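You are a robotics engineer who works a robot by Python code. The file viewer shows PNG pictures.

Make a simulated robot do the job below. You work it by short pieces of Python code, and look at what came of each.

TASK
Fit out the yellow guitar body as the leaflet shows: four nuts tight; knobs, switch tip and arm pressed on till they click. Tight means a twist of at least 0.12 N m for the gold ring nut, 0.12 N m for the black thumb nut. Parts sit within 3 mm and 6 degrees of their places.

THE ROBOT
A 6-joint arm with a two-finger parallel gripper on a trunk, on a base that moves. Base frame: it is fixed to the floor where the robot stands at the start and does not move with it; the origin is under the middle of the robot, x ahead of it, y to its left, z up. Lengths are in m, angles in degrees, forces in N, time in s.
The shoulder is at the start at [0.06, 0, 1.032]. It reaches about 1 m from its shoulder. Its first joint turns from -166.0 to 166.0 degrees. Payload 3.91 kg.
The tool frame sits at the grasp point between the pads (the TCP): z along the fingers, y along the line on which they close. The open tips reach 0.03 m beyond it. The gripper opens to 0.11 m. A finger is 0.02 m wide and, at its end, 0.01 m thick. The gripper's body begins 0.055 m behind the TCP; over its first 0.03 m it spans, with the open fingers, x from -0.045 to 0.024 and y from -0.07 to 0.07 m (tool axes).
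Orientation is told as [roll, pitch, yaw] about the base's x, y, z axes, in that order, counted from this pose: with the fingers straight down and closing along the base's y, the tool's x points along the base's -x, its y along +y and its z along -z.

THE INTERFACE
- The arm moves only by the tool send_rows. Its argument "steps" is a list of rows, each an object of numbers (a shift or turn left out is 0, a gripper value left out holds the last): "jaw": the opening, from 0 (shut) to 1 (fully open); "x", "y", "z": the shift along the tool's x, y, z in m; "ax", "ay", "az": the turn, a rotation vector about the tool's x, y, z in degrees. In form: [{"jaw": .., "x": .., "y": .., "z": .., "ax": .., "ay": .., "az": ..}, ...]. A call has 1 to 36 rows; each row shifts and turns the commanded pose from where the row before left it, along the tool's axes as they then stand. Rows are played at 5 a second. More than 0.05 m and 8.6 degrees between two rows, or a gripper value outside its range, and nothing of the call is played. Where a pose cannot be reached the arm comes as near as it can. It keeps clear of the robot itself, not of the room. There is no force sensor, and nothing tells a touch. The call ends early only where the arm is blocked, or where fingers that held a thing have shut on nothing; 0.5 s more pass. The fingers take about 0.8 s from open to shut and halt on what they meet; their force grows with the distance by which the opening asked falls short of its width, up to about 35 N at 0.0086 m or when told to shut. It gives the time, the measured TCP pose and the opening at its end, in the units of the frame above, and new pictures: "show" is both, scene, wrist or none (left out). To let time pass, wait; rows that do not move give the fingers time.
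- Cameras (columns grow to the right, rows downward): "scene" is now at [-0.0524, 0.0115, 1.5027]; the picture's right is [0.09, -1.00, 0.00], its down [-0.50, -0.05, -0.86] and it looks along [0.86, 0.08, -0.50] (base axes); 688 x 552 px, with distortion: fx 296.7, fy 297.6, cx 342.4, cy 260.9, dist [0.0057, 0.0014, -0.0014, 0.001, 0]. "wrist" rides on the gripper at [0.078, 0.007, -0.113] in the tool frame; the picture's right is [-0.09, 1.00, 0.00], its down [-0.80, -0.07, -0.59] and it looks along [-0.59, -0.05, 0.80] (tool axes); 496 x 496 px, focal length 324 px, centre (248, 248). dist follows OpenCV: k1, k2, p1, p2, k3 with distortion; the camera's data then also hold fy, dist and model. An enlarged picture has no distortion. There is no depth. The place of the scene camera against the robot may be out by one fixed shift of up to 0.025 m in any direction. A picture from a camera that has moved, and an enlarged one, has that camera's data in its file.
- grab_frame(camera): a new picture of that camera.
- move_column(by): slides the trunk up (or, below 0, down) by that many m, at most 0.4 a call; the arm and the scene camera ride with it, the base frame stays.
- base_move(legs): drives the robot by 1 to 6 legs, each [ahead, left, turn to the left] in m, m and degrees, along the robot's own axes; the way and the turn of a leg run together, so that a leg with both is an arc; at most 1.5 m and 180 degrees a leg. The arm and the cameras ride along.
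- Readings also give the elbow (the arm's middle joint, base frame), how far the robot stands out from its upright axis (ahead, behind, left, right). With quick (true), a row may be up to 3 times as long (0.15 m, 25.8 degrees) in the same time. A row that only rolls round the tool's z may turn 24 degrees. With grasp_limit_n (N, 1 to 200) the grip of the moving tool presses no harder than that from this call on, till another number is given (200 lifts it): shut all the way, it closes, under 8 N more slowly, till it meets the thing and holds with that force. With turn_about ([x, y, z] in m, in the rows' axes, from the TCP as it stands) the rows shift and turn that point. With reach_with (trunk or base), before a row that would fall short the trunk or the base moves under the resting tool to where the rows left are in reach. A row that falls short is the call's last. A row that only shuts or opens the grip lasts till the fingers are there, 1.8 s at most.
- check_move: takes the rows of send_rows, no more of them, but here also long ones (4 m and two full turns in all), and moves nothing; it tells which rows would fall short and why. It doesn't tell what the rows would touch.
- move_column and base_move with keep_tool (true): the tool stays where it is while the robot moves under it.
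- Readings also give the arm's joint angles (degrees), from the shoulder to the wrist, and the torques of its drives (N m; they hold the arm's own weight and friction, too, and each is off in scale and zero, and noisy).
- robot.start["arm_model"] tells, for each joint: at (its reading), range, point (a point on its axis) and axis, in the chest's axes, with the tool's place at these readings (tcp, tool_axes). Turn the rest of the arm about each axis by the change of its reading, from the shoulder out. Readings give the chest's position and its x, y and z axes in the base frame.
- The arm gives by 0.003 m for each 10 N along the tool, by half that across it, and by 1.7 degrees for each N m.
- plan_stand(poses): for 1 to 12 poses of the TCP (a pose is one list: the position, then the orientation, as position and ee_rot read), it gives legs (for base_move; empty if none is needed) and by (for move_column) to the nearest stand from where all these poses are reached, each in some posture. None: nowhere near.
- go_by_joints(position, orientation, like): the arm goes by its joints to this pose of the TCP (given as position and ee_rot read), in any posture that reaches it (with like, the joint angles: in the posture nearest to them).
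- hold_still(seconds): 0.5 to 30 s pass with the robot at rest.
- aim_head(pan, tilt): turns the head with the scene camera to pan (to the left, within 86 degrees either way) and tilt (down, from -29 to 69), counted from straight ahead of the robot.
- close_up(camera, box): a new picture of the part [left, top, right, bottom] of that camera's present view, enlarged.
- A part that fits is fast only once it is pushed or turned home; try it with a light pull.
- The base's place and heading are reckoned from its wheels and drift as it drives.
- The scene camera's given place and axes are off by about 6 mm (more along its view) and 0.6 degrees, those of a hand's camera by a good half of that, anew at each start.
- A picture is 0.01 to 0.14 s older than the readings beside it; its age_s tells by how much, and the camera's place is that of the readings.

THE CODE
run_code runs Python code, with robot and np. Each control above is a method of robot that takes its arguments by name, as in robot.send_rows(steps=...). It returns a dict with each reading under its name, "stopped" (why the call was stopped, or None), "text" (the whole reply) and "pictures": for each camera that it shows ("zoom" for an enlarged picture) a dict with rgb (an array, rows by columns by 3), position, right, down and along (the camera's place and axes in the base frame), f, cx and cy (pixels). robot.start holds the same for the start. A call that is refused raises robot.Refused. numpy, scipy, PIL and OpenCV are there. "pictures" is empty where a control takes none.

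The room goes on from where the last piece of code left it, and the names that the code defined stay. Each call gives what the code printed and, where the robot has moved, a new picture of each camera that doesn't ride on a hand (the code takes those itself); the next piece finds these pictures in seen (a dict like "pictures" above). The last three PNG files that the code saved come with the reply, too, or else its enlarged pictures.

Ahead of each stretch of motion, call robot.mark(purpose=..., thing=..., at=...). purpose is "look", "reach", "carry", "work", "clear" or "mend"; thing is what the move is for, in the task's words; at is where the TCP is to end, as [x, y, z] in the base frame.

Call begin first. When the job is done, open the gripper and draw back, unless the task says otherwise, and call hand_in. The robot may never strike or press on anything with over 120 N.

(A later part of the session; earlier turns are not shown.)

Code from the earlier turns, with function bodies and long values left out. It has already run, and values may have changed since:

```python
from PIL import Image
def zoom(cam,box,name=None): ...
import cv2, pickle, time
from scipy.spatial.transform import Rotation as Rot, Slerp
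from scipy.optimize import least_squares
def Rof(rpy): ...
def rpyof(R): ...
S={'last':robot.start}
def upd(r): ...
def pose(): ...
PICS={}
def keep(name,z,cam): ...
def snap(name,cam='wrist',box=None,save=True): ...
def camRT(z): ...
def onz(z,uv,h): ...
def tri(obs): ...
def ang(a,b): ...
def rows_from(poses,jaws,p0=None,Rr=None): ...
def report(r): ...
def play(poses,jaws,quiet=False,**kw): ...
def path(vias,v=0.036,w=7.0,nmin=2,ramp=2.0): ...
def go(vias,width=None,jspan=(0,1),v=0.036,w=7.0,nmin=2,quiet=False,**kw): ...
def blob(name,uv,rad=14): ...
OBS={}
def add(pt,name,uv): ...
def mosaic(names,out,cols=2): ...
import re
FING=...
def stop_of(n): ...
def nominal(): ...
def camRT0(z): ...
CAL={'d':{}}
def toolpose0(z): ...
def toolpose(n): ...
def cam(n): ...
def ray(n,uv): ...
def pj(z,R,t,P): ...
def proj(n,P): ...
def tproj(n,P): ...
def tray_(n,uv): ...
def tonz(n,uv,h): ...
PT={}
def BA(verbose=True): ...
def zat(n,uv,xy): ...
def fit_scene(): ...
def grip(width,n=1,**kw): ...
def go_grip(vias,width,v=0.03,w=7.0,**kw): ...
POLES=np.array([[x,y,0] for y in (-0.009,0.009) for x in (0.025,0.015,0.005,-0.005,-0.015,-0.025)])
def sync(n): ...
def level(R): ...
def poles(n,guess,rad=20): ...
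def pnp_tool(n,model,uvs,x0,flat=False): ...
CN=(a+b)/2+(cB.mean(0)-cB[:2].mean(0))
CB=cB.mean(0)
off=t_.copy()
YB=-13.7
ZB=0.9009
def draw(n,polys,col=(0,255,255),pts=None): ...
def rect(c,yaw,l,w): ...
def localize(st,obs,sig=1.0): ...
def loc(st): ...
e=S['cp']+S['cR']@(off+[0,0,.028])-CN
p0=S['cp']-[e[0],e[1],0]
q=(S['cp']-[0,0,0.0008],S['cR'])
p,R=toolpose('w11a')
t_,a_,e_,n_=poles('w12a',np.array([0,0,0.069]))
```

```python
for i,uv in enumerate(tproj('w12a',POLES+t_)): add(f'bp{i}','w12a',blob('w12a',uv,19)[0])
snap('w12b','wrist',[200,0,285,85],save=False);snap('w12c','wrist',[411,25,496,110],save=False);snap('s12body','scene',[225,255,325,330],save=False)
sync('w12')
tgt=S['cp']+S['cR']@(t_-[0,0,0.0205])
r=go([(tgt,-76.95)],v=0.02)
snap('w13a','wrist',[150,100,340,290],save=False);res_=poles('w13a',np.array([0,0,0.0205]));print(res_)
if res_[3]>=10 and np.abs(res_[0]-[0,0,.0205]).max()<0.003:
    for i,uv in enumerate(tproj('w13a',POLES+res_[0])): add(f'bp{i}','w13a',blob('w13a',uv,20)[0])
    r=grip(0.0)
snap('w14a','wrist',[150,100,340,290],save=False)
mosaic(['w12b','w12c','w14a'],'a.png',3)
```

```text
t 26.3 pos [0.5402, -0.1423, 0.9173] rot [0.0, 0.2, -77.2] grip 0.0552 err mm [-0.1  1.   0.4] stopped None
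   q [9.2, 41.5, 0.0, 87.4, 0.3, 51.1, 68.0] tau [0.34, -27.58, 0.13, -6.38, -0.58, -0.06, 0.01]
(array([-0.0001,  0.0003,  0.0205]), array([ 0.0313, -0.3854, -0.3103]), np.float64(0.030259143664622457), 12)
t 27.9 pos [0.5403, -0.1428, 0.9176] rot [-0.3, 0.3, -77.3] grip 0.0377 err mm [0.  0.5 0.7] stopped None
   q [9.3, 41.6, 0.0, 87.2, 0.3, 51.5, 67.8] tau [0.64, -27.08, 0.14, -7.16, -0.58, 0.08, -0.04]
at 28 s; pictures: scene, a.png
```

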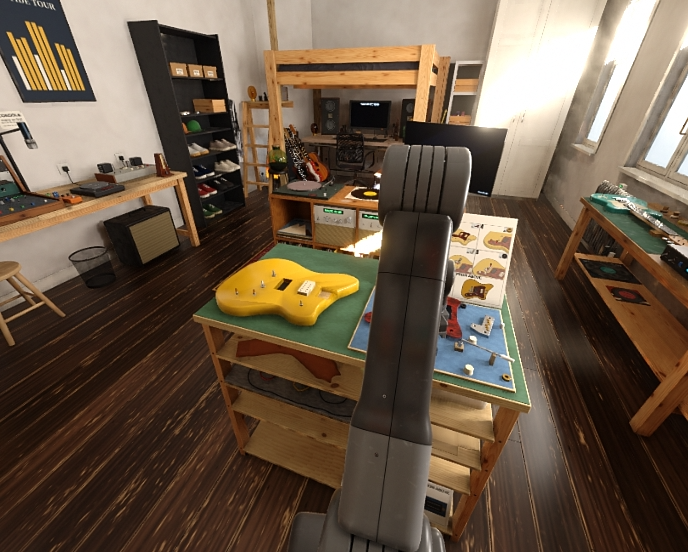

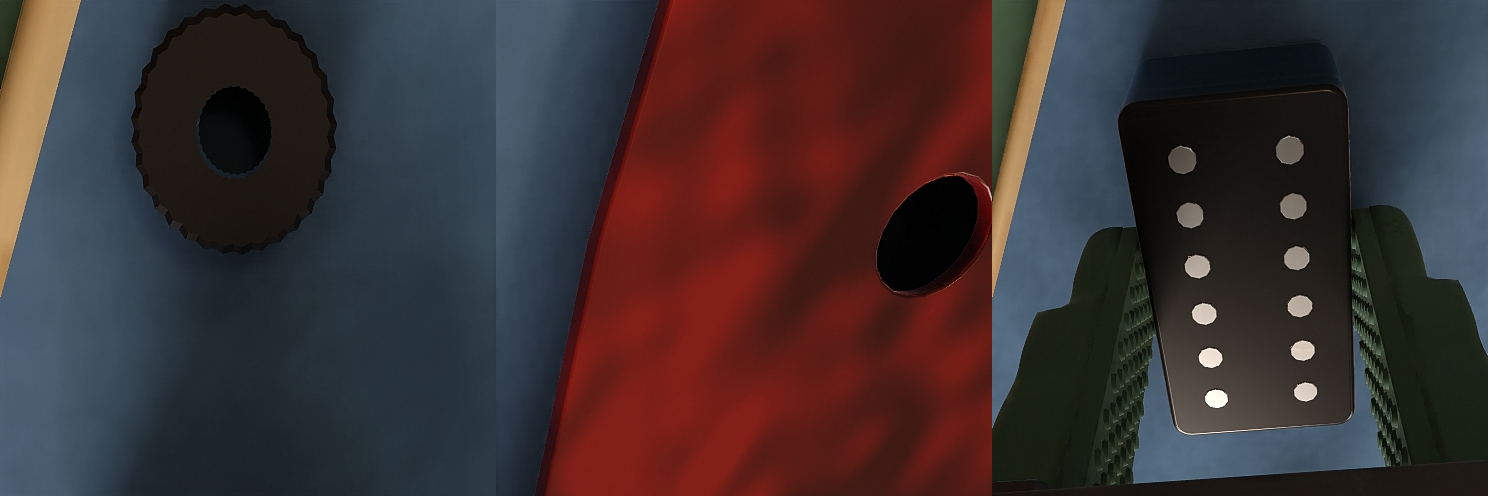

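```python
add('tn1','w12b',(234.5,133));add('gh2','w12c',(439,235))
BA(False);fit_scene()
a=onz('s0',(531,406),0.861);b=onz('s0',(194,317),0.861);d=(b-a)/np.linalg.norm(b-a);n=np.array([d[1],-d[0],0]);print(a,b,n,a@n)
for k,uv in dict(pot1=(83,285),pot2=(205,291),b1=(262,234),b2=(338,159),sw=(525,361)).items(): print(k,onz('s1body',uv,ZB))
print(robot.plan_stand(poses=[[0.82,0.36,0.99,0,0,-14],[0.70,0.44,0.97,0,0,-14],[0.47,-0.35,0.9,0,0,-40],[0.78,0.307,0.98,0,0,-14]])['text'])
for k in PT:
    if k[:3]=='cav':print(k,PT[k])
mosaic([draw('s12body',[proj('s12body',rect(CB,YB,.0718,.0396)),proj('s12body',rect(CN+[0,0,.012],YB,.07,.038))])],'a.png',1)
```

```text
cam [-1.07 -0.95 -2.23 -4.32  0.66  0.89 -0.48  0.75  0.05] sd [0.39 0.23 0.82 1.13 1.2  0.95 0.12 0.21 0.59] rms 0.25 t [ 0.0774  0.0059 -0.1152]
scene [-8.7 12.3 -9.8 -3.1 -5.2  1.8] [('tn1', [-0.1, -0.1]), ('gh1', [0.4, -0.7]), ('bp0', [-0.2, 0.3]), ('bp6', [-0.1, 0.2]), ('swtop', [-0.1, 1.0]), ('cavN_a', [0.1, 0.1]), ('gh2', [0.1, -0.8]), ('cavN_b', [-0.5, 0.3]), ('cavN_d', [0.3, 0.7]), ('cavB_a', [0.2, -0.0]), ('cavB_d', [0.2, 0.5]), ('cavB_b', [-0.6, -0.3]), ('cavB_c', [0.4, -1.4])]
[ 0.4068 -0.3746  0.861 ] [0.6276 0.563  0.861 ] [ 0.9734 -0.2291  0.    ] 0.48184952327863495
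pot1 [0.7077 0.4461 0.9009]
pot2 [0.7088 0.3855 0.9009]
b1 [0.7582 0.3736 0.9009]
b2 [0.8301 0.3558 0.9009]
sw [0.6707 0.22   0.9009]
legs: [[0.225, 0.15, 0.0]]
by: 0.0
cavN_a [0.7192 0.2083 0.9011]
cavN_b [0.7287 0.2468 0.9006]
cavN_d [0.7893 0.1913 0.9002]
cavB_a [0.7408 0.2961 0.9009]
cavB_d [0.8108 0.2792 0.9007]
cavB_b [0.7503 0.3346 0.9009]
cavB_c [0.8177 0.3162 0.9041]
at 28 s; pictures: scene, a.png
```

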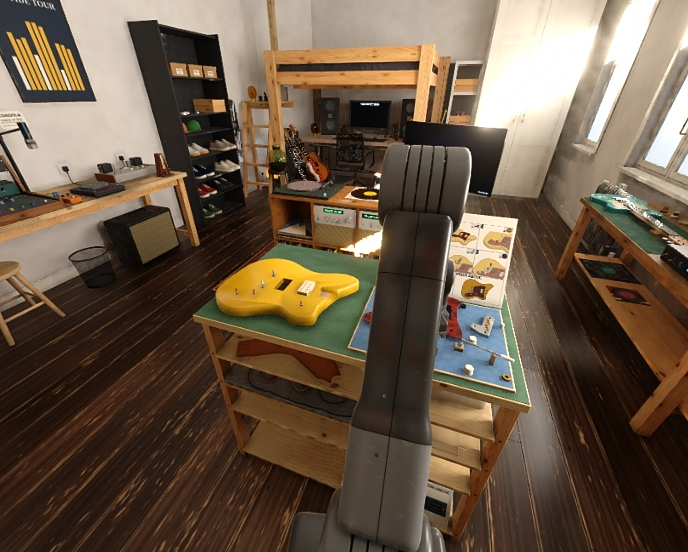

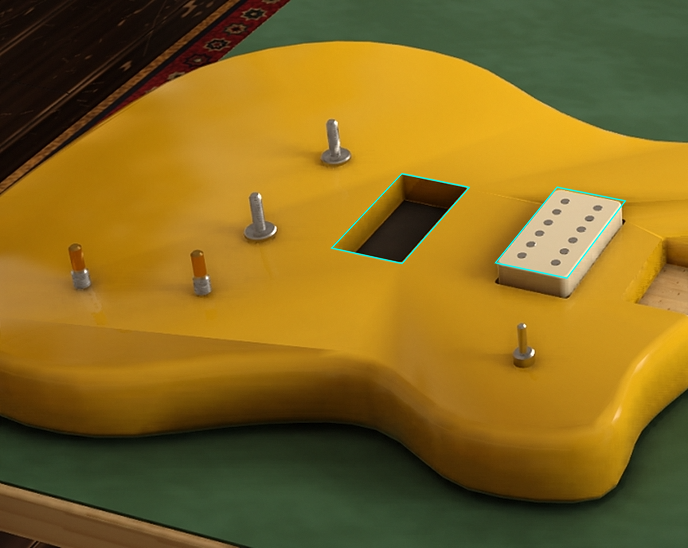

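```python
robot.mark(purpose='carry',thing='black pickup',at=[0.78,0.307,0.933])
r=go([((0.543,-0.138,0.96),-76),((0.56,-0.115,1.06),-66)])
snap('w15');snap('w15a','wrist',[356,40,496,180],save=False);snap('w15b','wrist',[346,140,496,290],save=False)
r=upd(robot.base_move(legs=[[0.135,0.12,0]]));print(r['text'])
snap('w16');sync('w16')
```

```text
t 29.6 pos [0.561, -0.1151, 1.0591] rot [0.1, 0.2, -66.1] grip 0.0377 err mm [ 1.  -0.1 -0.9] stopped None
   q [5.8, 31.4, 0.0, 76.7, 0.3, 71.8, 60.2] tau [0.82, -25.2, 0.11, -9.72, -0.72, 0.09, -0.03]
t: 30.9
position: [0.6952, 0.0074, 1.0583]
ee_rot: [-0.1, 0.1, -66.1]
grip_width: 0.0377
joint angles: [5.8, 31.1, 0.0, 76.9, 0.2, 71.8, 60.2]
joint torques: [2.02, -27.19, 0.19, -8.79, -0.8, 0.06, -0.06]
elbow: [0.3758, 0.1045, 1.4251]
trunk travel left (down, up): [-0.447, 0.093]
robot x, y, heading: [0.1365, 0.1185, -0.4]
stands out: [0.622, 0.28, 0.28, 0.28]
chest position: [0.1374, 0.1214, 1.0309]
chest axes: [[1.0, 0.0002, -0.0034], [-0.0002, 1.0, -0.0017], [0.0034, 0.0017, 1.0]]
head pan, tilt: [5.2, 30.1]
at 31 s; pictures: scene, w15.png, w16.png
```

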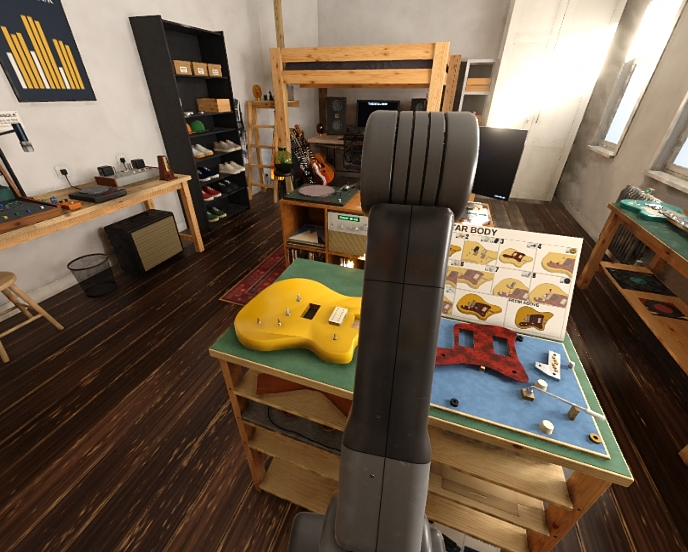

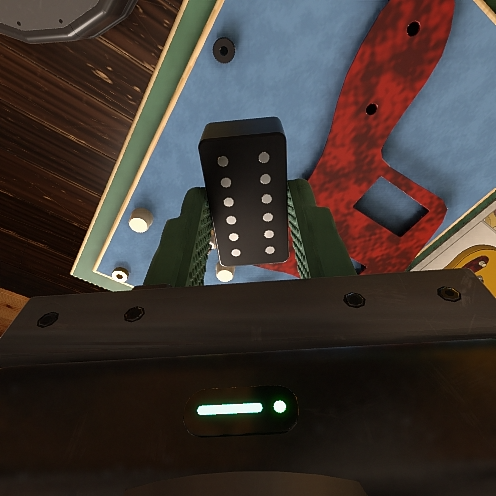

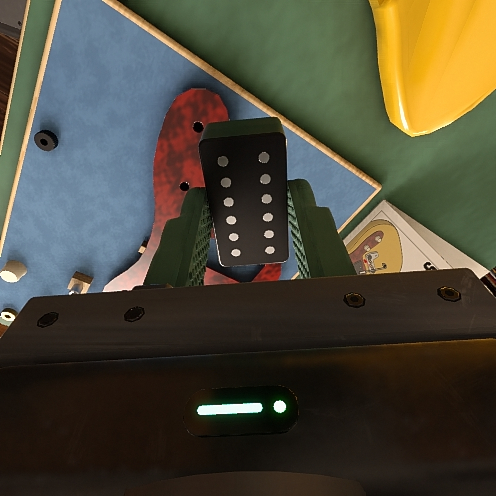

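```python
snap('w16a','wrist',[5,100,90,185],save=False);snap('w16b','wrist',[145,110,235,200],save=False);snap('w16c','wrist',[0,230,100,330],save=False)
snap('s16tray','scene',[430,310,540,398],save=False);snap('s16tray2','scene',[500,330,640,455]);snap('s16body','scene',[240,275,360,370])
mosaic(['w16a','w16b','w16c','w15a','w15b'],'a.png',3)
```

```text
at 31 s; pictures: s16tray2.png, s16body.png, a.png
```

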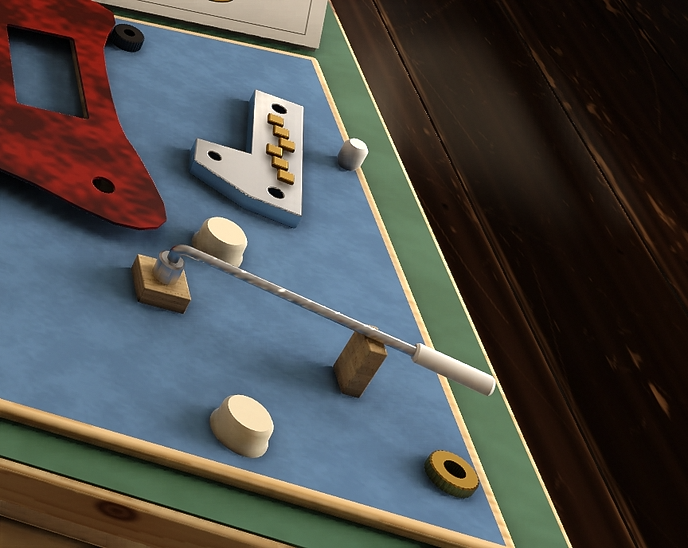

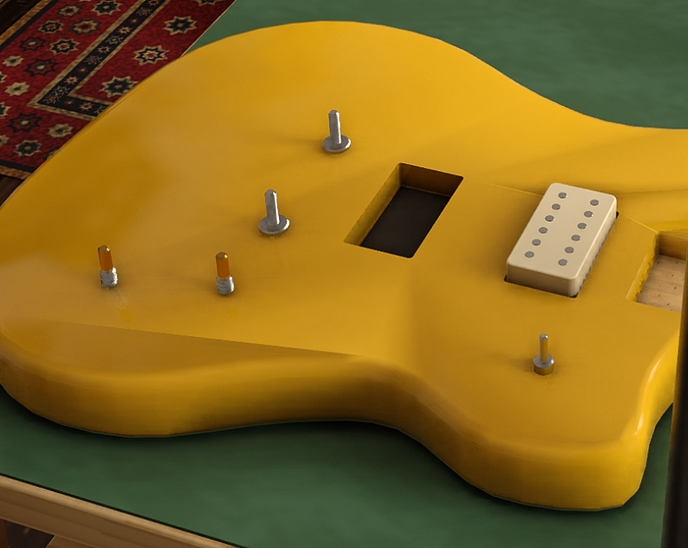

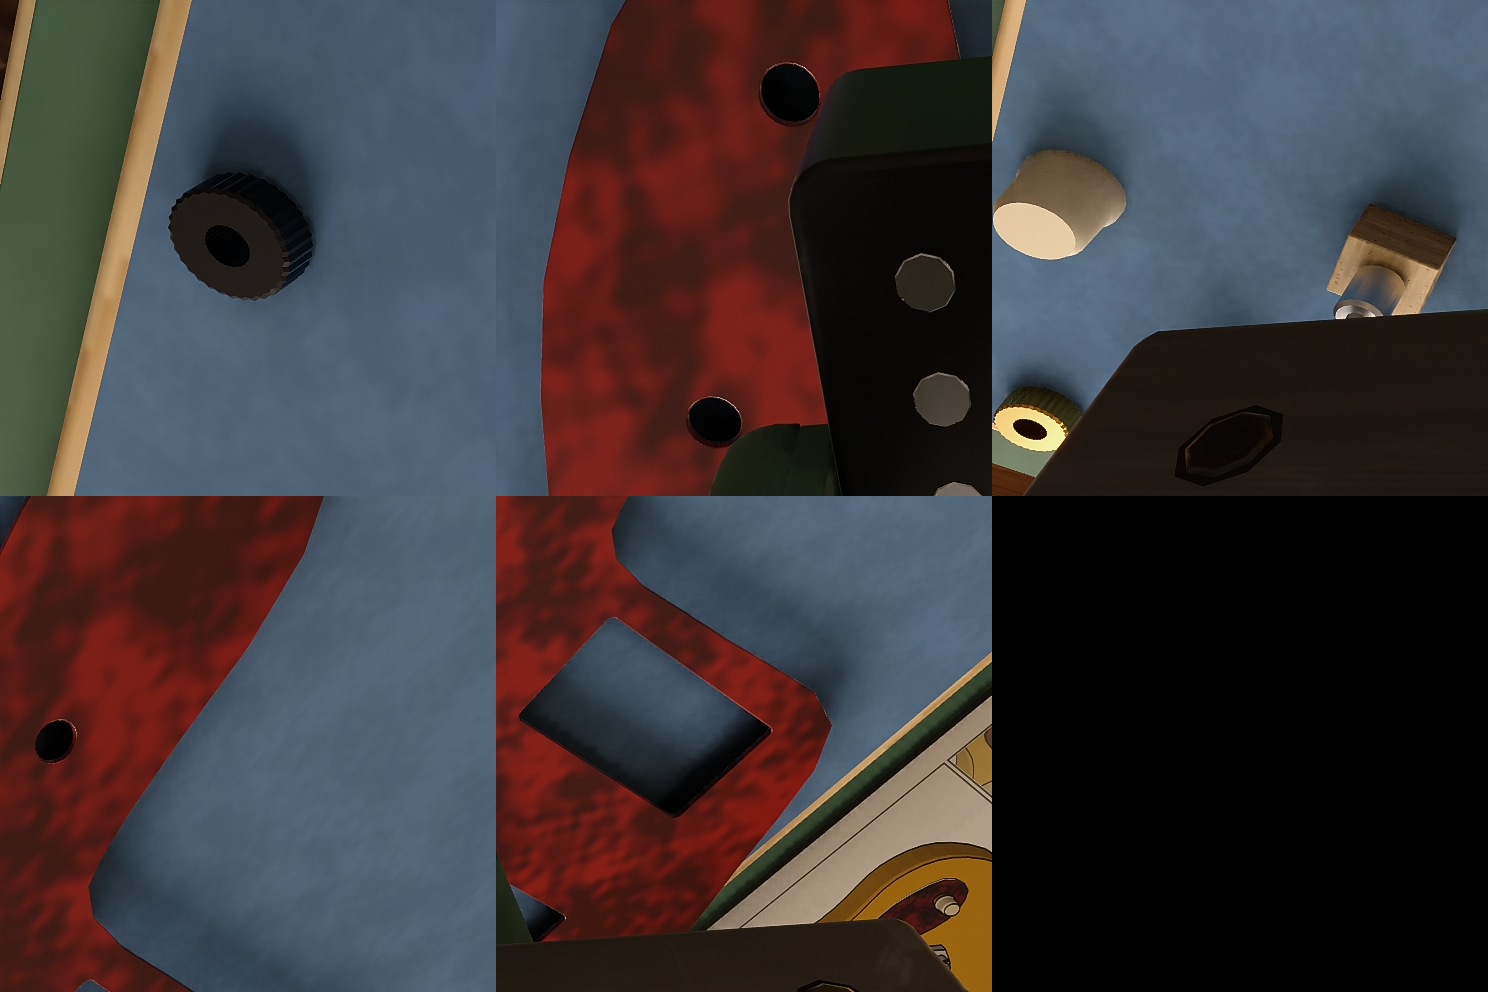

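```python
add('tn1','w16a',(227.5,245.5));add('gh1','w16b',(293.5,94.5));add('gh2','w16b',(218.5,421.5));add('gh2','w15a',(56,245))
add('knob1','w16c',(42,230));add('knob1','w1d',(235,200));add('gold1','w16c',blob('w16c',(37,429),22)[0]);add('gold1','w1d',blob('w1d',(58,324),19)[0])
CAL['ep']=np.zeros(3); EC=np.array([0.65,0,0.])
def old(n): return int(re.match(r'[a-z]+(\d+)',n).group(1))<16
def epo(p,R,e):
    Z=Rot.from_rotvec([0,0,e[2]]).as_matrix(); return (p-EC)@Z.T+EC+[e[0],e[1],0],Z@R
def toolpose(n):
    p,R=toolpose0(PICS[n]); d=CAL['d'].get(stop_of(n),np.zeros(6))
    p,R=p+d[:3],Rot.from_rotvec(d[3:]).as_matrix()@R
    return epo(p,R,CAL['ep']) if old(n) else (p,R)
def cam(n):
    z=PICS[n]
    if z['cam']=='wrist':
        p,R=toolpose(n); return R@CAL['R'],p+R@CAL['t']
    R,t=camRT0(z); R,t=CAL['sR']@R,t+CAL['st']
    if old(n): t,R=epo(t,R,CAL['ep'])
    return R,t
def BA(verbose=True,only=None):
    CAL['t0'],CAL['R0']=nominal()
    W={k:{n:uv for n,uv in o.items() if PICS[n]['cam']=='wrist'} for k,o in OBS.items()}
    pts=[k for k,o in W.items() if len({stop_of(n) for n in o})>=2]
    stops=sorted({stop_of(n) for k in pts for n in W[k]},key=lambda s:int(s[1:]))
    base={}
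    for k in pts:
        for n in W[k]: base[stop_of(n)]=toolpose0(PICS[n])
    P0=np.array([tri(list(W[k].items()))[0] for k in pts]); ns=len(stops)
    ob=[(i,stops.index(stop_of(n)),PICS[n]['f'],(uv[0]-PICS[n]['cx'])/PICS[n]['f'],(uv[1]-PICS[n]['cy'])/PICS[n]['f']) for i,k in enumerate(pts) for n,uv in W[k].items()]
    ob=np.array(ob); ip=ob[:,0].astype(int); js=ob[:,1].astype(int)
    sg=np.array([0.4 if re.match(r'[cb][pq]\d',k) else 1.2 for k in pts])[ip]
    bp_=np.array([base[s][0] for s in stops]); bR=np.array([base[s][1] for s in stops]); om=np.array([old(s) for s in stops]); K=12
    def res(x):
        t=CAL['t0']+x[:3]*1e-3; R=Rot.from_rotvec(x[3:6]*1e-3).as_matrix()@CAL['R0']; a,e,zt=x[6:9]*1e-3
        D=x[K:K+6*ns].reshape(ns,6)*1e-3; P=P0+x[K+6*ns:].reshape(-1,3)*1e-3
        TR=Rot.from_rotvec(D[:,3:]).as_matrix()@bR; Tp=bp_+D[:,:3]
        Tp[om],TR[om]=epo(Tp[om],TR[om],x[9:12]*1e-3)
        CR=TR@R; Ct=Tp+TR@t
        q=np.einsum('ni,nij->nj',P[ip]-Ct[js],CR[js]); e1=((q[:,:2]/q[:,2:]-ob[:,3:5])*ob[:,2:3]/sg[:,None]).ravel()
        e2=np.concatenate([(pj(PICS[n],R,t,[sx*(0.01+a),sy*(PICS[n]['grip']/2+e),0.03+zt])-uv)/3 for n,sx,sy,uv in FING])
        return np.r_[e1,e2,x[:3]/3.5,x[3:6]/6,x[6]/1,x[7]/0.5,x[8]/0.6,x[9:12]/10,(D[:,:3]/0.0003).ravel(),(D[:,3:]/0.001).ravel()]
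    s=least_squares(res,np.zeros(K+6*ns+3*len(pts)),loss='soft_l1',f_scale=2.5); x=s.x
    CAL['t']=CAL['t0']+x[:3]*1e-3; CAL['R']=Rot.from_rotvec(x[3:6]*1e-3).as_matrix()@CAL['R0']; CAL['ep']=x[9:12]*1e-3
    CAL['d'].update({st:x[K+6*i:K+6+6*i]*1e-3 for i,st in enumerate(stops)})
    for i,k in enumerate(pts): PT[k]=P0[i]+x[K+6*ns+3*i:K+3+6*ns+3*i]*1e-3
    sd=np.sqrt(np.diag(np.linalg.inv(s.jac.T@s.jac)))
    print('cam',x[:K].round(2),'sd',sd[:K].round(2),'rms',np.sqrt(np.mean(s.fun[:2*len(ob)]**2)).round(2),'t',CAL['t'])
    if verbose:
        for st in stops[-3:]: print(st,(CAL['d'][st]*1e3).round(2))
        E=np.abs(s.fun[:2*len(ob)]).reshape(-1,2).max(1)
        for i,k in enumerate(pts):
            if (only is None and not re.match(r'[cb][pq]\d',k)) or (only and re.match(only,k)): print(k,PT[k],sd[K+6*ns+3*i:K+3+6*ns+3*i].round(1),E[ip==i].round(1))
BA()
snap('w16p','wrist',[150,100,340,290],save=False);off=poles('w16p',np.array([0,0,.0205]))[0];print(off)
r=go([((0.745,0.27,1.03),-24)])
snap('w17')
```

```text
cam [-1.16 -0.84 -2.07 -3.96  1.05  0.84 -0.48  0.75  0.05 -1.69  1.54  0.38] sd [0.38 0.23 0.82 1.08 1.14 0.94 0.12 0.21 0.59 0.47 0.43 2.11] rms 0.26 t [ 0.0774  0.006  -0.1152]
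w13 [ 0.37 -0.11 -0.02 -0.   -0.09 -0.22]
w15 [ 0.1   0.35  0.01  0.64 -0.21  0.29]
w16 [ 0.   -0.    0.15 -0.22  0.24 -0.  ]
tn1 [ 0.5246 -0.0705  0.8777] [0.5 0.6 1. ] [0.5 0.6 0.1 0.6 0.1 0.4 0.3]
gh1 [ 0.6556 -0.0104  0.883 ] [0.4 0.5 1. ] [0.6 0.4 0.3 0.1 0.3 0.5]
swtop [0.6701 0.2211 0.9188] [1.9 1.  2.8] [1.2 0.3]
cavN_a [0.7174 0.2098 0.9008] [0.8 0.5 1.2] [0.3 0.6 0.9 0.2 0.1]
gh2 [ 0.6564 -0.0702  0.8831] [0.4 0.6 1. ] [0.2 0.1 0.2 0.8 0.7]
cavN_b [0.727  0.2484 0.9003] [0.9 0.5 1.4] [0.2 0.1 0.3 0.4]
cavN_d [0.7876 0.1928 0.8999] [1.1 0.6 1.8] [0.1 0.1]
cavB_a [0.7391 0.2977 0.9006] [1.  0.7 1.7] [0.5 1.  0.7 0.5]
cavB_d [0.8091 0.2808 0.9004] [1.3 0.7 1.7] [0.8 0.4 1.1]
cavB_b [0.7485 0.3363 0.9007] [1.2 1.1 2. ] [0.3 0.3 0.3]
cavB_c [0.816  0.3179 0.9038] [4.5 2.5 5.6] [0. 0.]
knob1 [ 0.4833 -0.2501  0.8847] [0.7 1.1 1.3] [0.3 0.3]
gold1 [ 0.4702 -0.3383  0.876 ] [0.9 1.6 1.6] [0.2 0.2]
[0.0002 0.     0.0208]
t 34.0 pos [0.7447, 0.2693, 1.0303] rot [-0.1, 0.0, -24.1] grip 0.0377 err mm [-0.3 -0.7  0.3] stopped None
   q [-21.5, 39.9, 0.0, 67.9, -0.1, 72.1, 45.5] tau [0.53, -30.78, 0.19, -8.88, -0.79, -0.05, -0.02]
at 34 s; pictures: scene, w17.png
```

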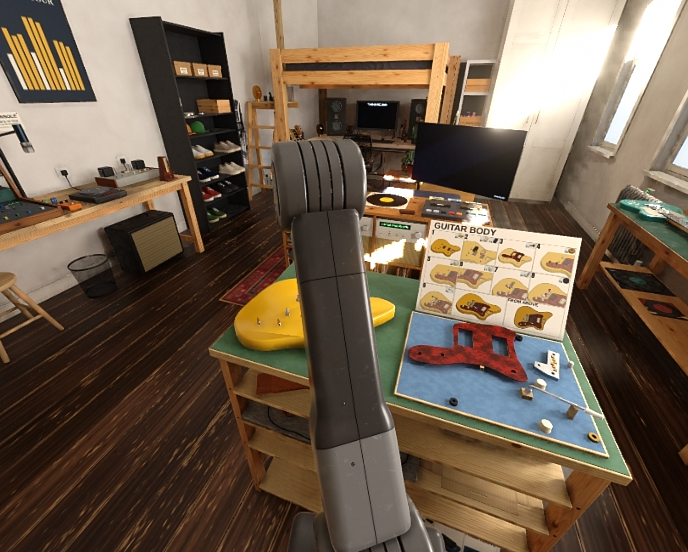

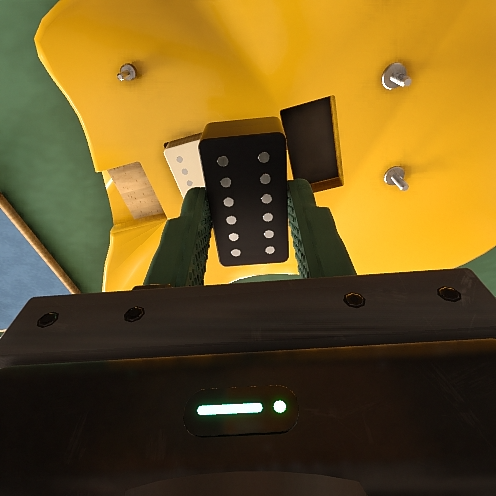

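```python
def around(name,c,half=42,cam_='wrist',save=False):
    W,H=(496,496) if cam_=='wrist' else (688,552); hx=half if cam_=='wrist' else half*1.25
    x=min(max(c[0],hx),W-hx);y=min(max(c[1],half),H-half)
    return snap(name,cam_,[x-hx,y-half,x+hx,y+half],save=save)
around('w17a',(312,143),58);around('w17b',(126,73));around('w17c',(398,78));around('w17d',(398,178));around('w17e',(185,165))
snap('s17tray','scene',[400,305,545,400],save=False);snap('s17leaf','scene',[500,298,560,342],save=False);snap('s17leaf2','scene',[410,215,590,345],save=False)
h=0.9006
c=np.array([PT['cavB_a'],PT['cavB_b'],PT['cavB_d']]);CB=(c[1]+c[2])/2+[0.0002,0.0007,0];CB[2]=h;print(CB)
mosaic([draw('w17a',[proj('w17a',rect(CB,YB,.0718,.0396))]),'w17b','w17c','w17d','w17e'],'a.png',3)
sync('w17')
tgt=CB+[0,0,0.028+0.006]-Rof([0,0,YB])@off
r=go([(tgt+[-0.003,-0.003,0.028],YB-0.8),(tgt,YB)],v=0.025)
snap('w18',save=False);snap('w18p','wrist',[150,85,340,275],save=False);print(poles('w18p',off))
snap('w18b','wrist',[195,85,295,185],save=False);snap('w18c','wrist',[0,120,150,270],save=False)
mosaic(['w18',draw('w18b',[proj('w18b',rect(CB,YB,.0718,.0396))]),'w18c'],'b.png',3)
```

```text
[0.779  0.3092 0.9006]
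t 35.7 pos [0.7791, 0.309, 0.9565] rot [0.5, -0.3, -13.9] grip 0.0377 err mm [-0.1 -0.2  1.1] stopped None
   q [-23.8, 49.7, 0.0, 63.1, 0.4, 66.7, 37.4] tau [0.75, -33.68, 0.16, -8.51, -0.81, -0.02, -0.02]
(array([0.0004, 0.    , 0.0207]), array([ 0.0438, -0.4947, -0.1713]), np.float64(0.07947908674874782), 12)
at 36 s; pictures: scene, a.png, b.png
```

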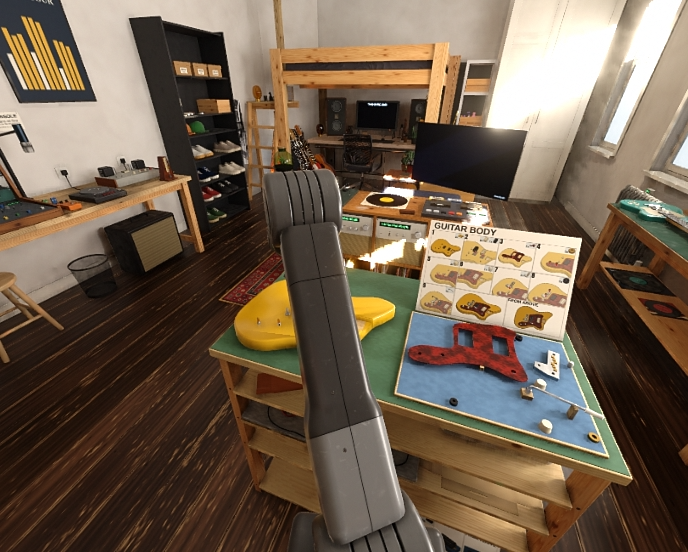

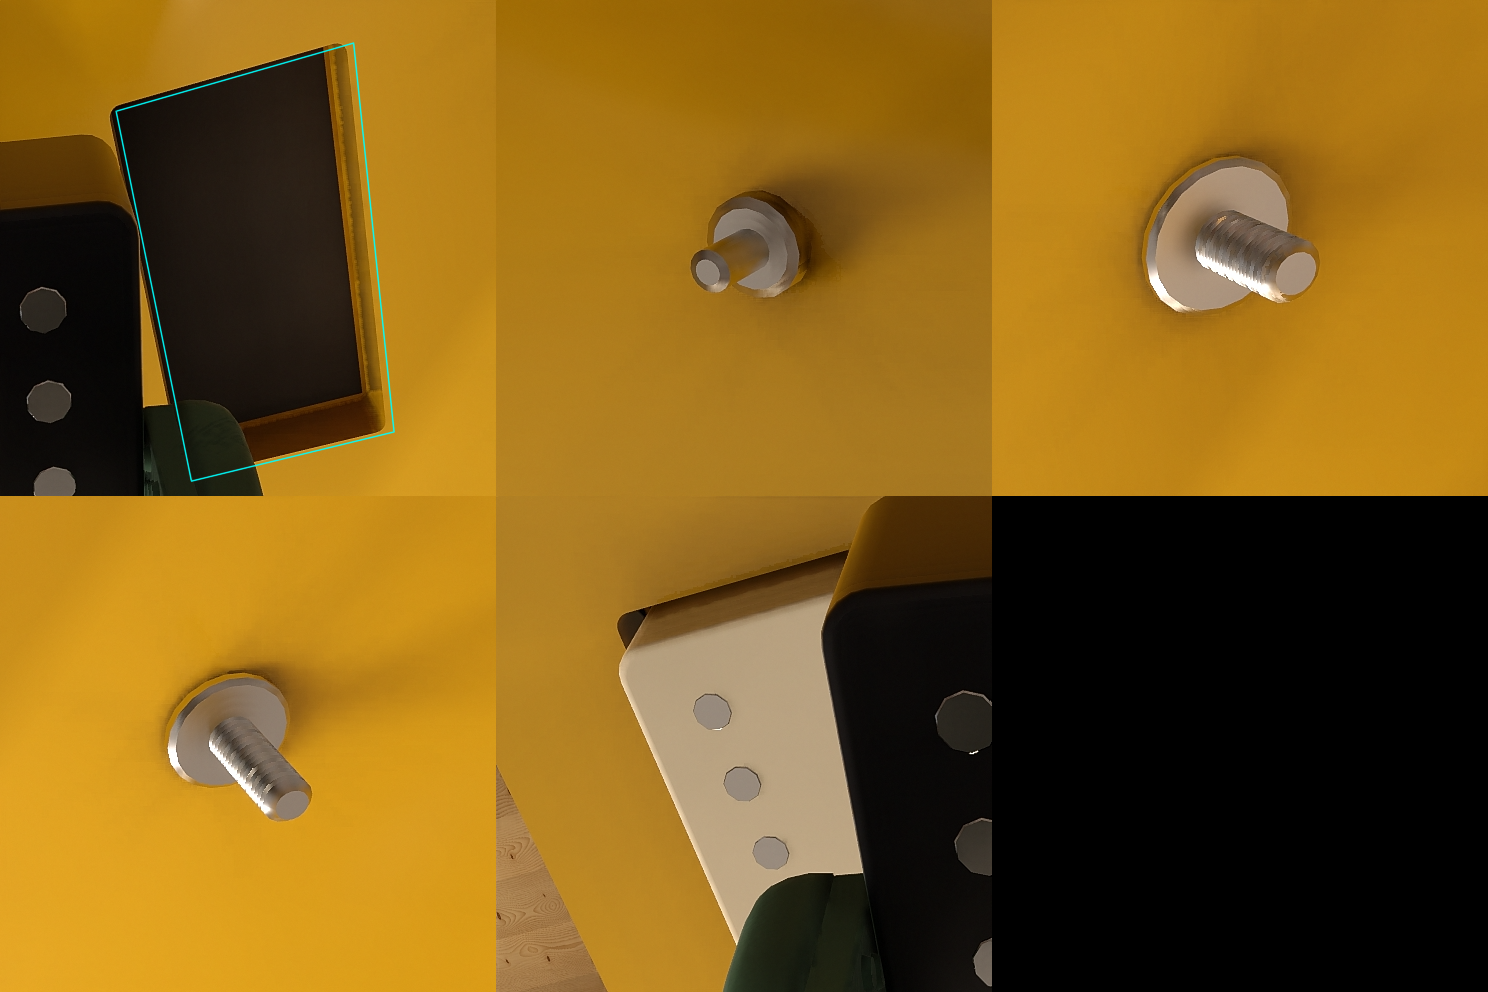

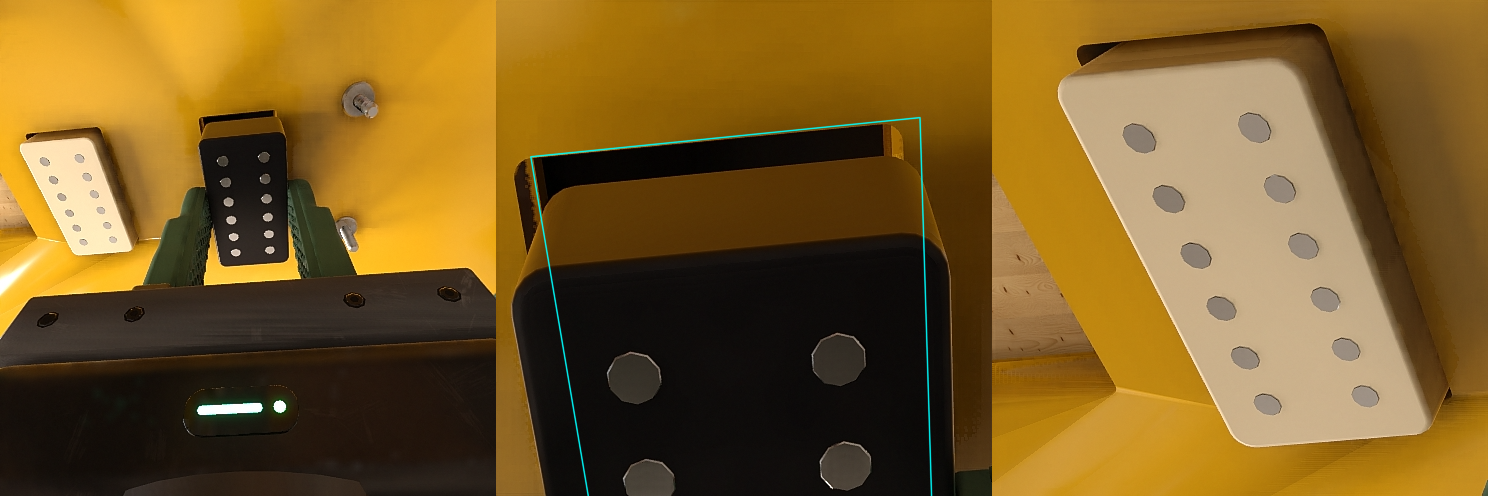

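```python
add('kB_a','w17a',(108.5,107));add('kB_b','w17a',(346,40.5));add('kB_c','w17a',(386,431))
add('kB_a','w18b',(16,161));add('kB_b','w18b',(406,123))
add('kN_a','w17e',(116,119));add('kN_a','w18c',(81,46));add('kN_b','w18c',(329,22))
for i,uv in enumerate([(216,216),(246,288),(275,357)]): add(f'cq{i}','w17e',blob('w17e',uv,26)[0])
for i,uv in enumerate([(147,138),(176,199),(204,255),(229,308),(253,357),(275,404),(262,127),(287,188),(311,245),(333,299),(354,349),(373,396)]): add(f'cq{i}','w18c',blob('w18c',uv,22)[0])
add('b1top','w17c',(303.5,273));add('b2top','w17d',(292,309));add('sw','w17b',(211.5,272))
around('w18d',(362,102));around('w18e',(348,232))
BA(only='k[BN]|cq[0-2]$')
mosaic(['w18d','w18e'],'a.png')
h=np.mean([PT[k][2] for k in ('kB_a','kB_b','kN_a')]+[PT['cq0'][2]-.012,PT['cq2'][2]-.012]);print(h)
for hh in (h,0.9006):
    a,b=[onz('w18b',OBS['kB_'+k]['w18b'],hh) for k in 'ab'];a2=onz('w18c',(81,46),hh)
    y=ang(a2,b)-90;c=(a+b)/2+0.0359*np.array([np.cos(np.radians(y)),np.sin(np.radians(y)),0]);print(c,y,np.linalg.norm(a-b),np.linalg.norm(a-a2))
off=poles('w18p',off)[0];p,R=toolpose('w18');print(p,rpyof(R),p+R@(off+[0,0,.028]))
```

```text
cam [-1.12 -0.73 -1.97 -3.86  0.62  1.08 -0.48  0.74  0.05 -1.7   1.52  0.35] sd [0.37 0.22 0.82 1.06 1.12 0.93 0.12 0.2  0.59 0.47 0.43 2.11] rms 0.28 t [ 0.0774  0.006  -0.1151]
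w16 [ 0.   -0.    0.15 -0.19  0.22 -0.  ]
w17 [ 0.34 -0.22  0.04 -0.15 -0.54 -0.55]
w18 [-0.34  0.22 -0.04 -0.01  0.25  0.32]
kB_a [0.7381 0.2975 0.9038] [0.7 0.5 2.8] [1.3 0.7]
kB_b [0.7474 0.3353 0.9042] [1.2 0.4 4.4] [0.5 0.3]
kN_a [0.7166 0.2104 0.9027] [0.4 0.9 1.9] [0.7 0.8]
cq0 [0.7304 0.2185 0.9144] [0.5 0.8 1.7] [0.2 0.3]
cq1 [0.74   0.2163 0.9146] [0.5 0.8 1.7] [0.2 0.2]
cq2 [0.7496 0.2138 0.9146] [0.6 0.9 1.7] [0.  0.1]
0.903128499871457
[0.7779 0.3077 0.9031] -13.958877169923866 0.03914040437014399 0.0893547641910014
[0.7785 0.3074 0.9006] -13.958877169923895 0.039728335008835824 0.09069696809579915
[0.7787 0.3094 0.9566] [  0.4699  -0.2096 -13.8764] [0.7786 0.3098 0.9079]
at 36 s; pictures: a.png
```

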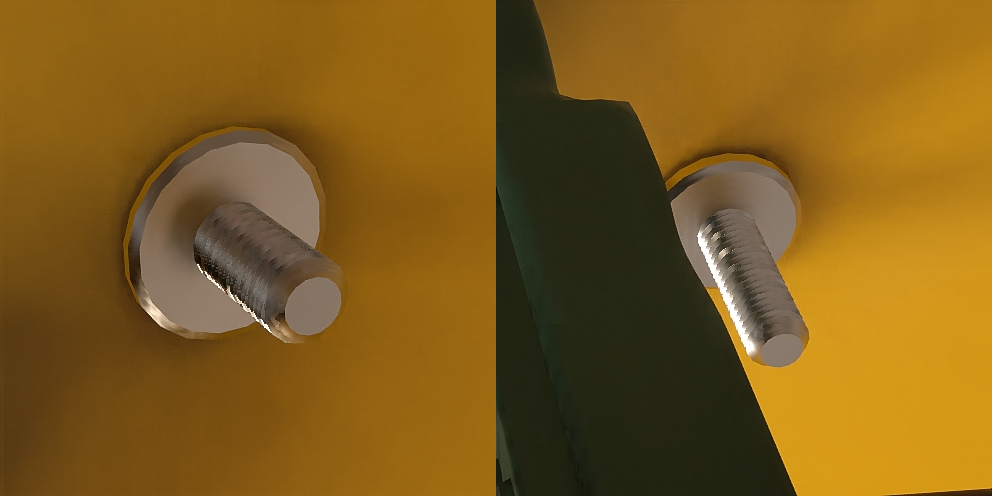

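```python
add('b1top','w18d',(313.5,306));add('b2top','w18e',(286,350));BA(only='b.top|kB')
ZB=0.9013;YB=-13.9
a,b=[onz('w18b',OBS['kB_'+k]['w18b'],ZB) for k in 'ab'];CB=(a+b)/2+0.0359*np.array([np.cos(np.radians(YB)),np.sin(np.radians(YB)),0]);print(CB)
REF=np.array([onz('w18c',OBS[f'cq{i}']['w18c'],ZB+0.012) for i in range(12)])
def loc_ref(st,REF,rad=22,half=75):
    snap(st,save=False); c=proj(st,REF).mean(0); around(st+'r',c,half); obs=[]
    for P in REF:
        try:
            uv=proj(st+'r',P); c,a=blob(st+'r',uv,rad)
            if 100<a<1100 and np.linalg.norm(c-uv)<13: obs.append((st+'r',P,c))
        except Exception: pass
    def res(x):
        CAL['d'][st]=x*1e-3
        return np.r_[np.concatenate([np.ravel(proj(n,P)-uv)/0.7 for n,P,uv in obs]),x[:3]/0.35,x[3:]/1.0]
    s=least_squares(res,np.zeros(6),loss='soft_l1',f_scale=2);res(s.x);print('loc',st,len(obs),s.x.round(2),np.abs(s.fun[:-6]).max().round(1))
sync('w18')
tgt=CB+[0,0,0.028]-Rof([0,0,YB])@off
r=go([(tgt+[0,0,0.002],YB)],v=0.004)
loc_ref('w19',REF);sync('w19');e=S['cp']+S['cR']@(off+[0,0,.028])-CB;print(e)
snap('w19b','wrist',[195,85,295,185],save=False)
if np.abs(e[:2]).max()<0.0012:
    p0=S['cp']-[e[0],e[1],0]
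    r=go([(p0-[0,0,0.0015],None),(p0-[0,0,e[2]+0.0148],None)],v=0.005)
snap('w20p','wrist',[150,85,340,275],save=False);print(poles('w20p',off))
mosaic(['w19b','w20p'],'a.png')
```

```text
cam [-1.13 -0.72 -1.96 -3.83  0.61  1.1  -0.48  0.73  0.05 -1.7   1.52  0.35] sd [0.37 0.22 0.81 1.05 1.12 0.93 0.12 0.2  0.59 0.46 0.43 2.11] rms 0.27 t [ 0.0774  0.006  -0.1151]
w16 [ 0.   -0.    0.14 -0.19  0.22 -0.  ]
w17 [ 0.36 -0.25  0.03 -0.13 -0.5  -0.76]
w18 [-0.36  0.25 -0.03 -0.05  0.21  0.5 ]
kB_a [0.7382 0.2975 0.9036] [0.6 0.4 2.1] [1.1 0.7]
kB_b [0.7475 0.3354 0.9038] [0.8 0.3 2.8] [0.3 0.2]
b1top [0.7558 0.3736 0.9268] [2.8 2.3 7.8] [0.3 0.2]
b2top [0.8272 0.3559 0.9268] [1.4 0.5 2. ] [0.1 0.1]
[0.7783 0.3076 0.9013]
t 36.6 pos [0.779, 0.306, 0.9508] rot [-0.1, 0.2, -13.8] grip 0.0378 err mm [ 0.4 -1.5 -1.2] stopped None
   q [-23.7, 50.2, 0.0, 63.0, 0.0, 66.9, 37.4] tau [0.01, -34.24, 0.17, -8.48, -0.82, -0.04, 0.05]
loc w19 12 [ 0.18  0.15  0.44 -0.36 -0.33 -0.33] 0.7
[ 0.0002 -0.0009  0.0017]
t 38.3 pos [0.7782, 0.3081, 0.9347] rot [-0.1, 0.2, -13.8] grip 0.0378 err mm [-0.6  0.6 -0.5] stopped None
   q [-23.7, 51.4, 0.0, 63.7, 0.0, 65.0, 37.5] tau [-0.01, -33.9, 0.18, -8.7, -0.83, -0.03, 0.06]
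(array([0.0003, 0.    , 0.0207]), array([ 0.0512, -0.6196, -0.1521]), np.float64(0.07949538554746027), 12)
at 38 s; pictures: scene, a.png
```

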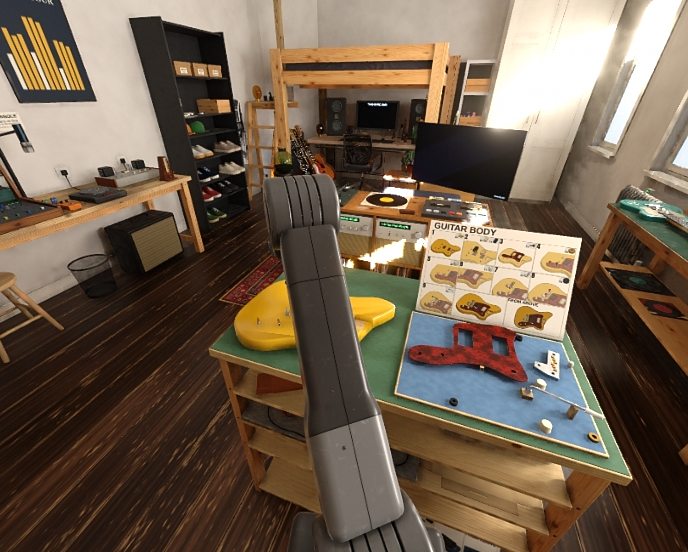

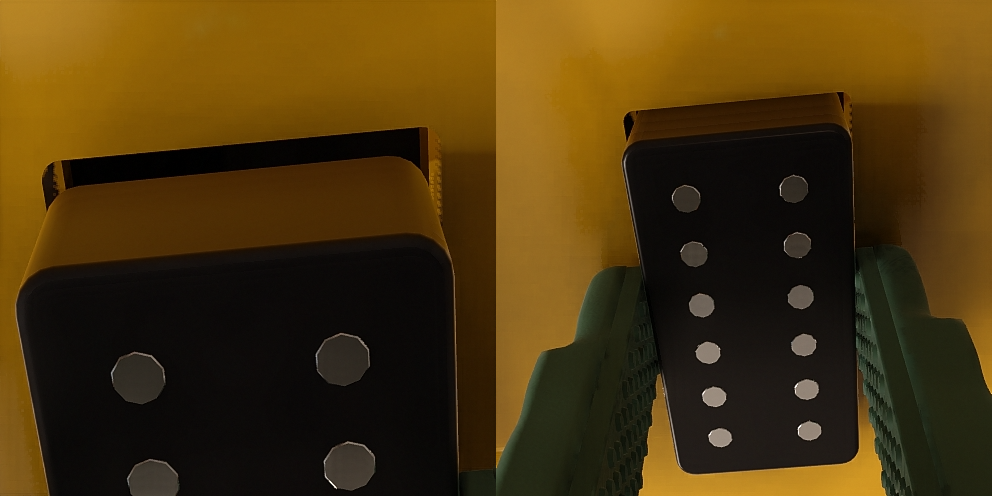

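```python
robot.mark(purpose='clear',thing='black pickup',at=[0.778,0.308,0.934])
q=(S['cp']-[0,0,0.0005],S['cR'])
r=play([q],[0.054/0.11])
snap('w21p','wrist',[150,85,340,275],save=False);t_,a_,e_,n_=poles('w21p',off);print(t_,a_,e_,n_)
loc_ref('w21',REF);p,R=toolpose('w21');print(p,p+R@t_)
for k,uv in dict(b1top=(271,191),b2top=(333.5,111.5),kB_a=(412,259),kB_b=(344,241)).items(): add(k,'s16body',uv)
add('b1top','s12body',(256.5,194));add('b2top','s12body',(332.5,121))
add('knob1','s16tray2',(248,413));add('gold1','s16tray2',(455,468.5));add('knob1','s7tray2',(267,409));add('gold1','s7tray2',(493.5,468.5))
OBS['cavB_c'].pop('s1body',None)
fit_scene()
def ortho(n,h,x0,x1,y0,y1,res=0.0004):
    xs=np.arange(x1,x0,-res);ys=np.arange(y1,y0,-res);X,Y=np.meshgrid(xs,ys,indexing='ij')
    uv=proj(n,np.c_[X.ravel(),Y.ravel(),np.full(X.size,h)]).reshape(*X.shape,2).astype(np.float32)-0.5
    return cv2.remap(np.ascontiguousarray(PICS[n]['rgb']),uv[...,0],uv[...,1],cv2.INTER_CUBIC)
def gridded(im,x0,x1,y0,y1,res=0.0004,step=0.02):
    im=im.copy();ov=im.copy()
    for x in np.arange(np.ceil(x0/step)*step,x1,step):
        v=int(round((x1-x)/res));cv2.line(ov,(0,v),(im.shape[1],v),(255,255,255),1);cv2.putText(im,f'{x:.2f}',(2,v-2),0,0.4,(255,255,0),1)
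    for y in np.arange(np.ceil(y0/step)*step,y1,step):
        u=int(round((y1-y)/res));cv2.line(ov,(u,0),(u,im.shape[0]),(255,255,255),1);cv2.putText(im,f'{y:.2f}',(u+2,12),0,0.4,(255,255,0),1)
    return cv2.addWeighted(im,0.8,ov,0.2,0)
B=(0.57,0.84,-0.33,0.05)
Image.fromarray(gridded(ortho('s17tray',0.883,*B),*B)).save('a.png')
Image.fromarray(gridded(ortho('w15',0.883,*B),*B)).save('b.png')
B2=(0.60,0.88,0.14,0.52)
Image.fromarray(gridded(ortho('s16body',ZB,*B2),*B2)).save('c.png')
```

```text
t 39.0 pos [0.7783, 0.3079, 0.9349] rot [-0.2, 0.3, -13.8] grip 0.0535 err mm [-0.5  0.4  0.2] stopped None
   q [-23.7, 51.4, 0.0, 63.6, 0.0, 65.1, 37.5] tau [0.3, -32.84, 0.18, -8.39, -0.68, 0.03, -0.01]
[0.0008 0.0004 0.023 ] [-0.1913 -0.3271 -0.519 ] 0.058817582097361765 11
loc w21 12 [ 0.64  0.07  0.7  -0.42 -0.39 -0.17] 0.8
[0.7788 0.3073 0.936 ] [0.778  0.3078 0.913 ]
scene [-8.  13.6 -7.  -1.9 -2.1 -0.9] [('tn1', [0.5, -0.4]), ('gh1', [0.6, -1.0]), ('bp0', [0.2, -0.2]), ('bp6', [0.2, -0.3]), ('swtop', [0.2, 1.6]), ('cavN_a', [0.3, 0.4]), ('gh2', [0.2, -1.2]), ('cavN_b', [-0.3, 0.7]), ('cavN_d', [0.3, 0.8]), ('cavB_a', [0.3, 0.5]), ('cavB_d', [0.1, 0.7]), ('cavB_b', [-0.5, 0.2]), ('knob1', [0.6, 0.7]), ('knob1', [-0.1, 0.5]), ('gold1', [-1.0, 0.5]), ('gold1', [0.1, -1.0]), ('kB_a', [-0.8, -1.2]), ('kB_b', [-1.0, -0.5]), ('b1top', [-0.2, 0.1]), ('b1top', [0.0, -0.4]), ('b2top', [0.2, -0.0]), ('b2top', [0.2, -0.7])]
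at 39 s; pictures: scene, a.png, b.png, c.png
```

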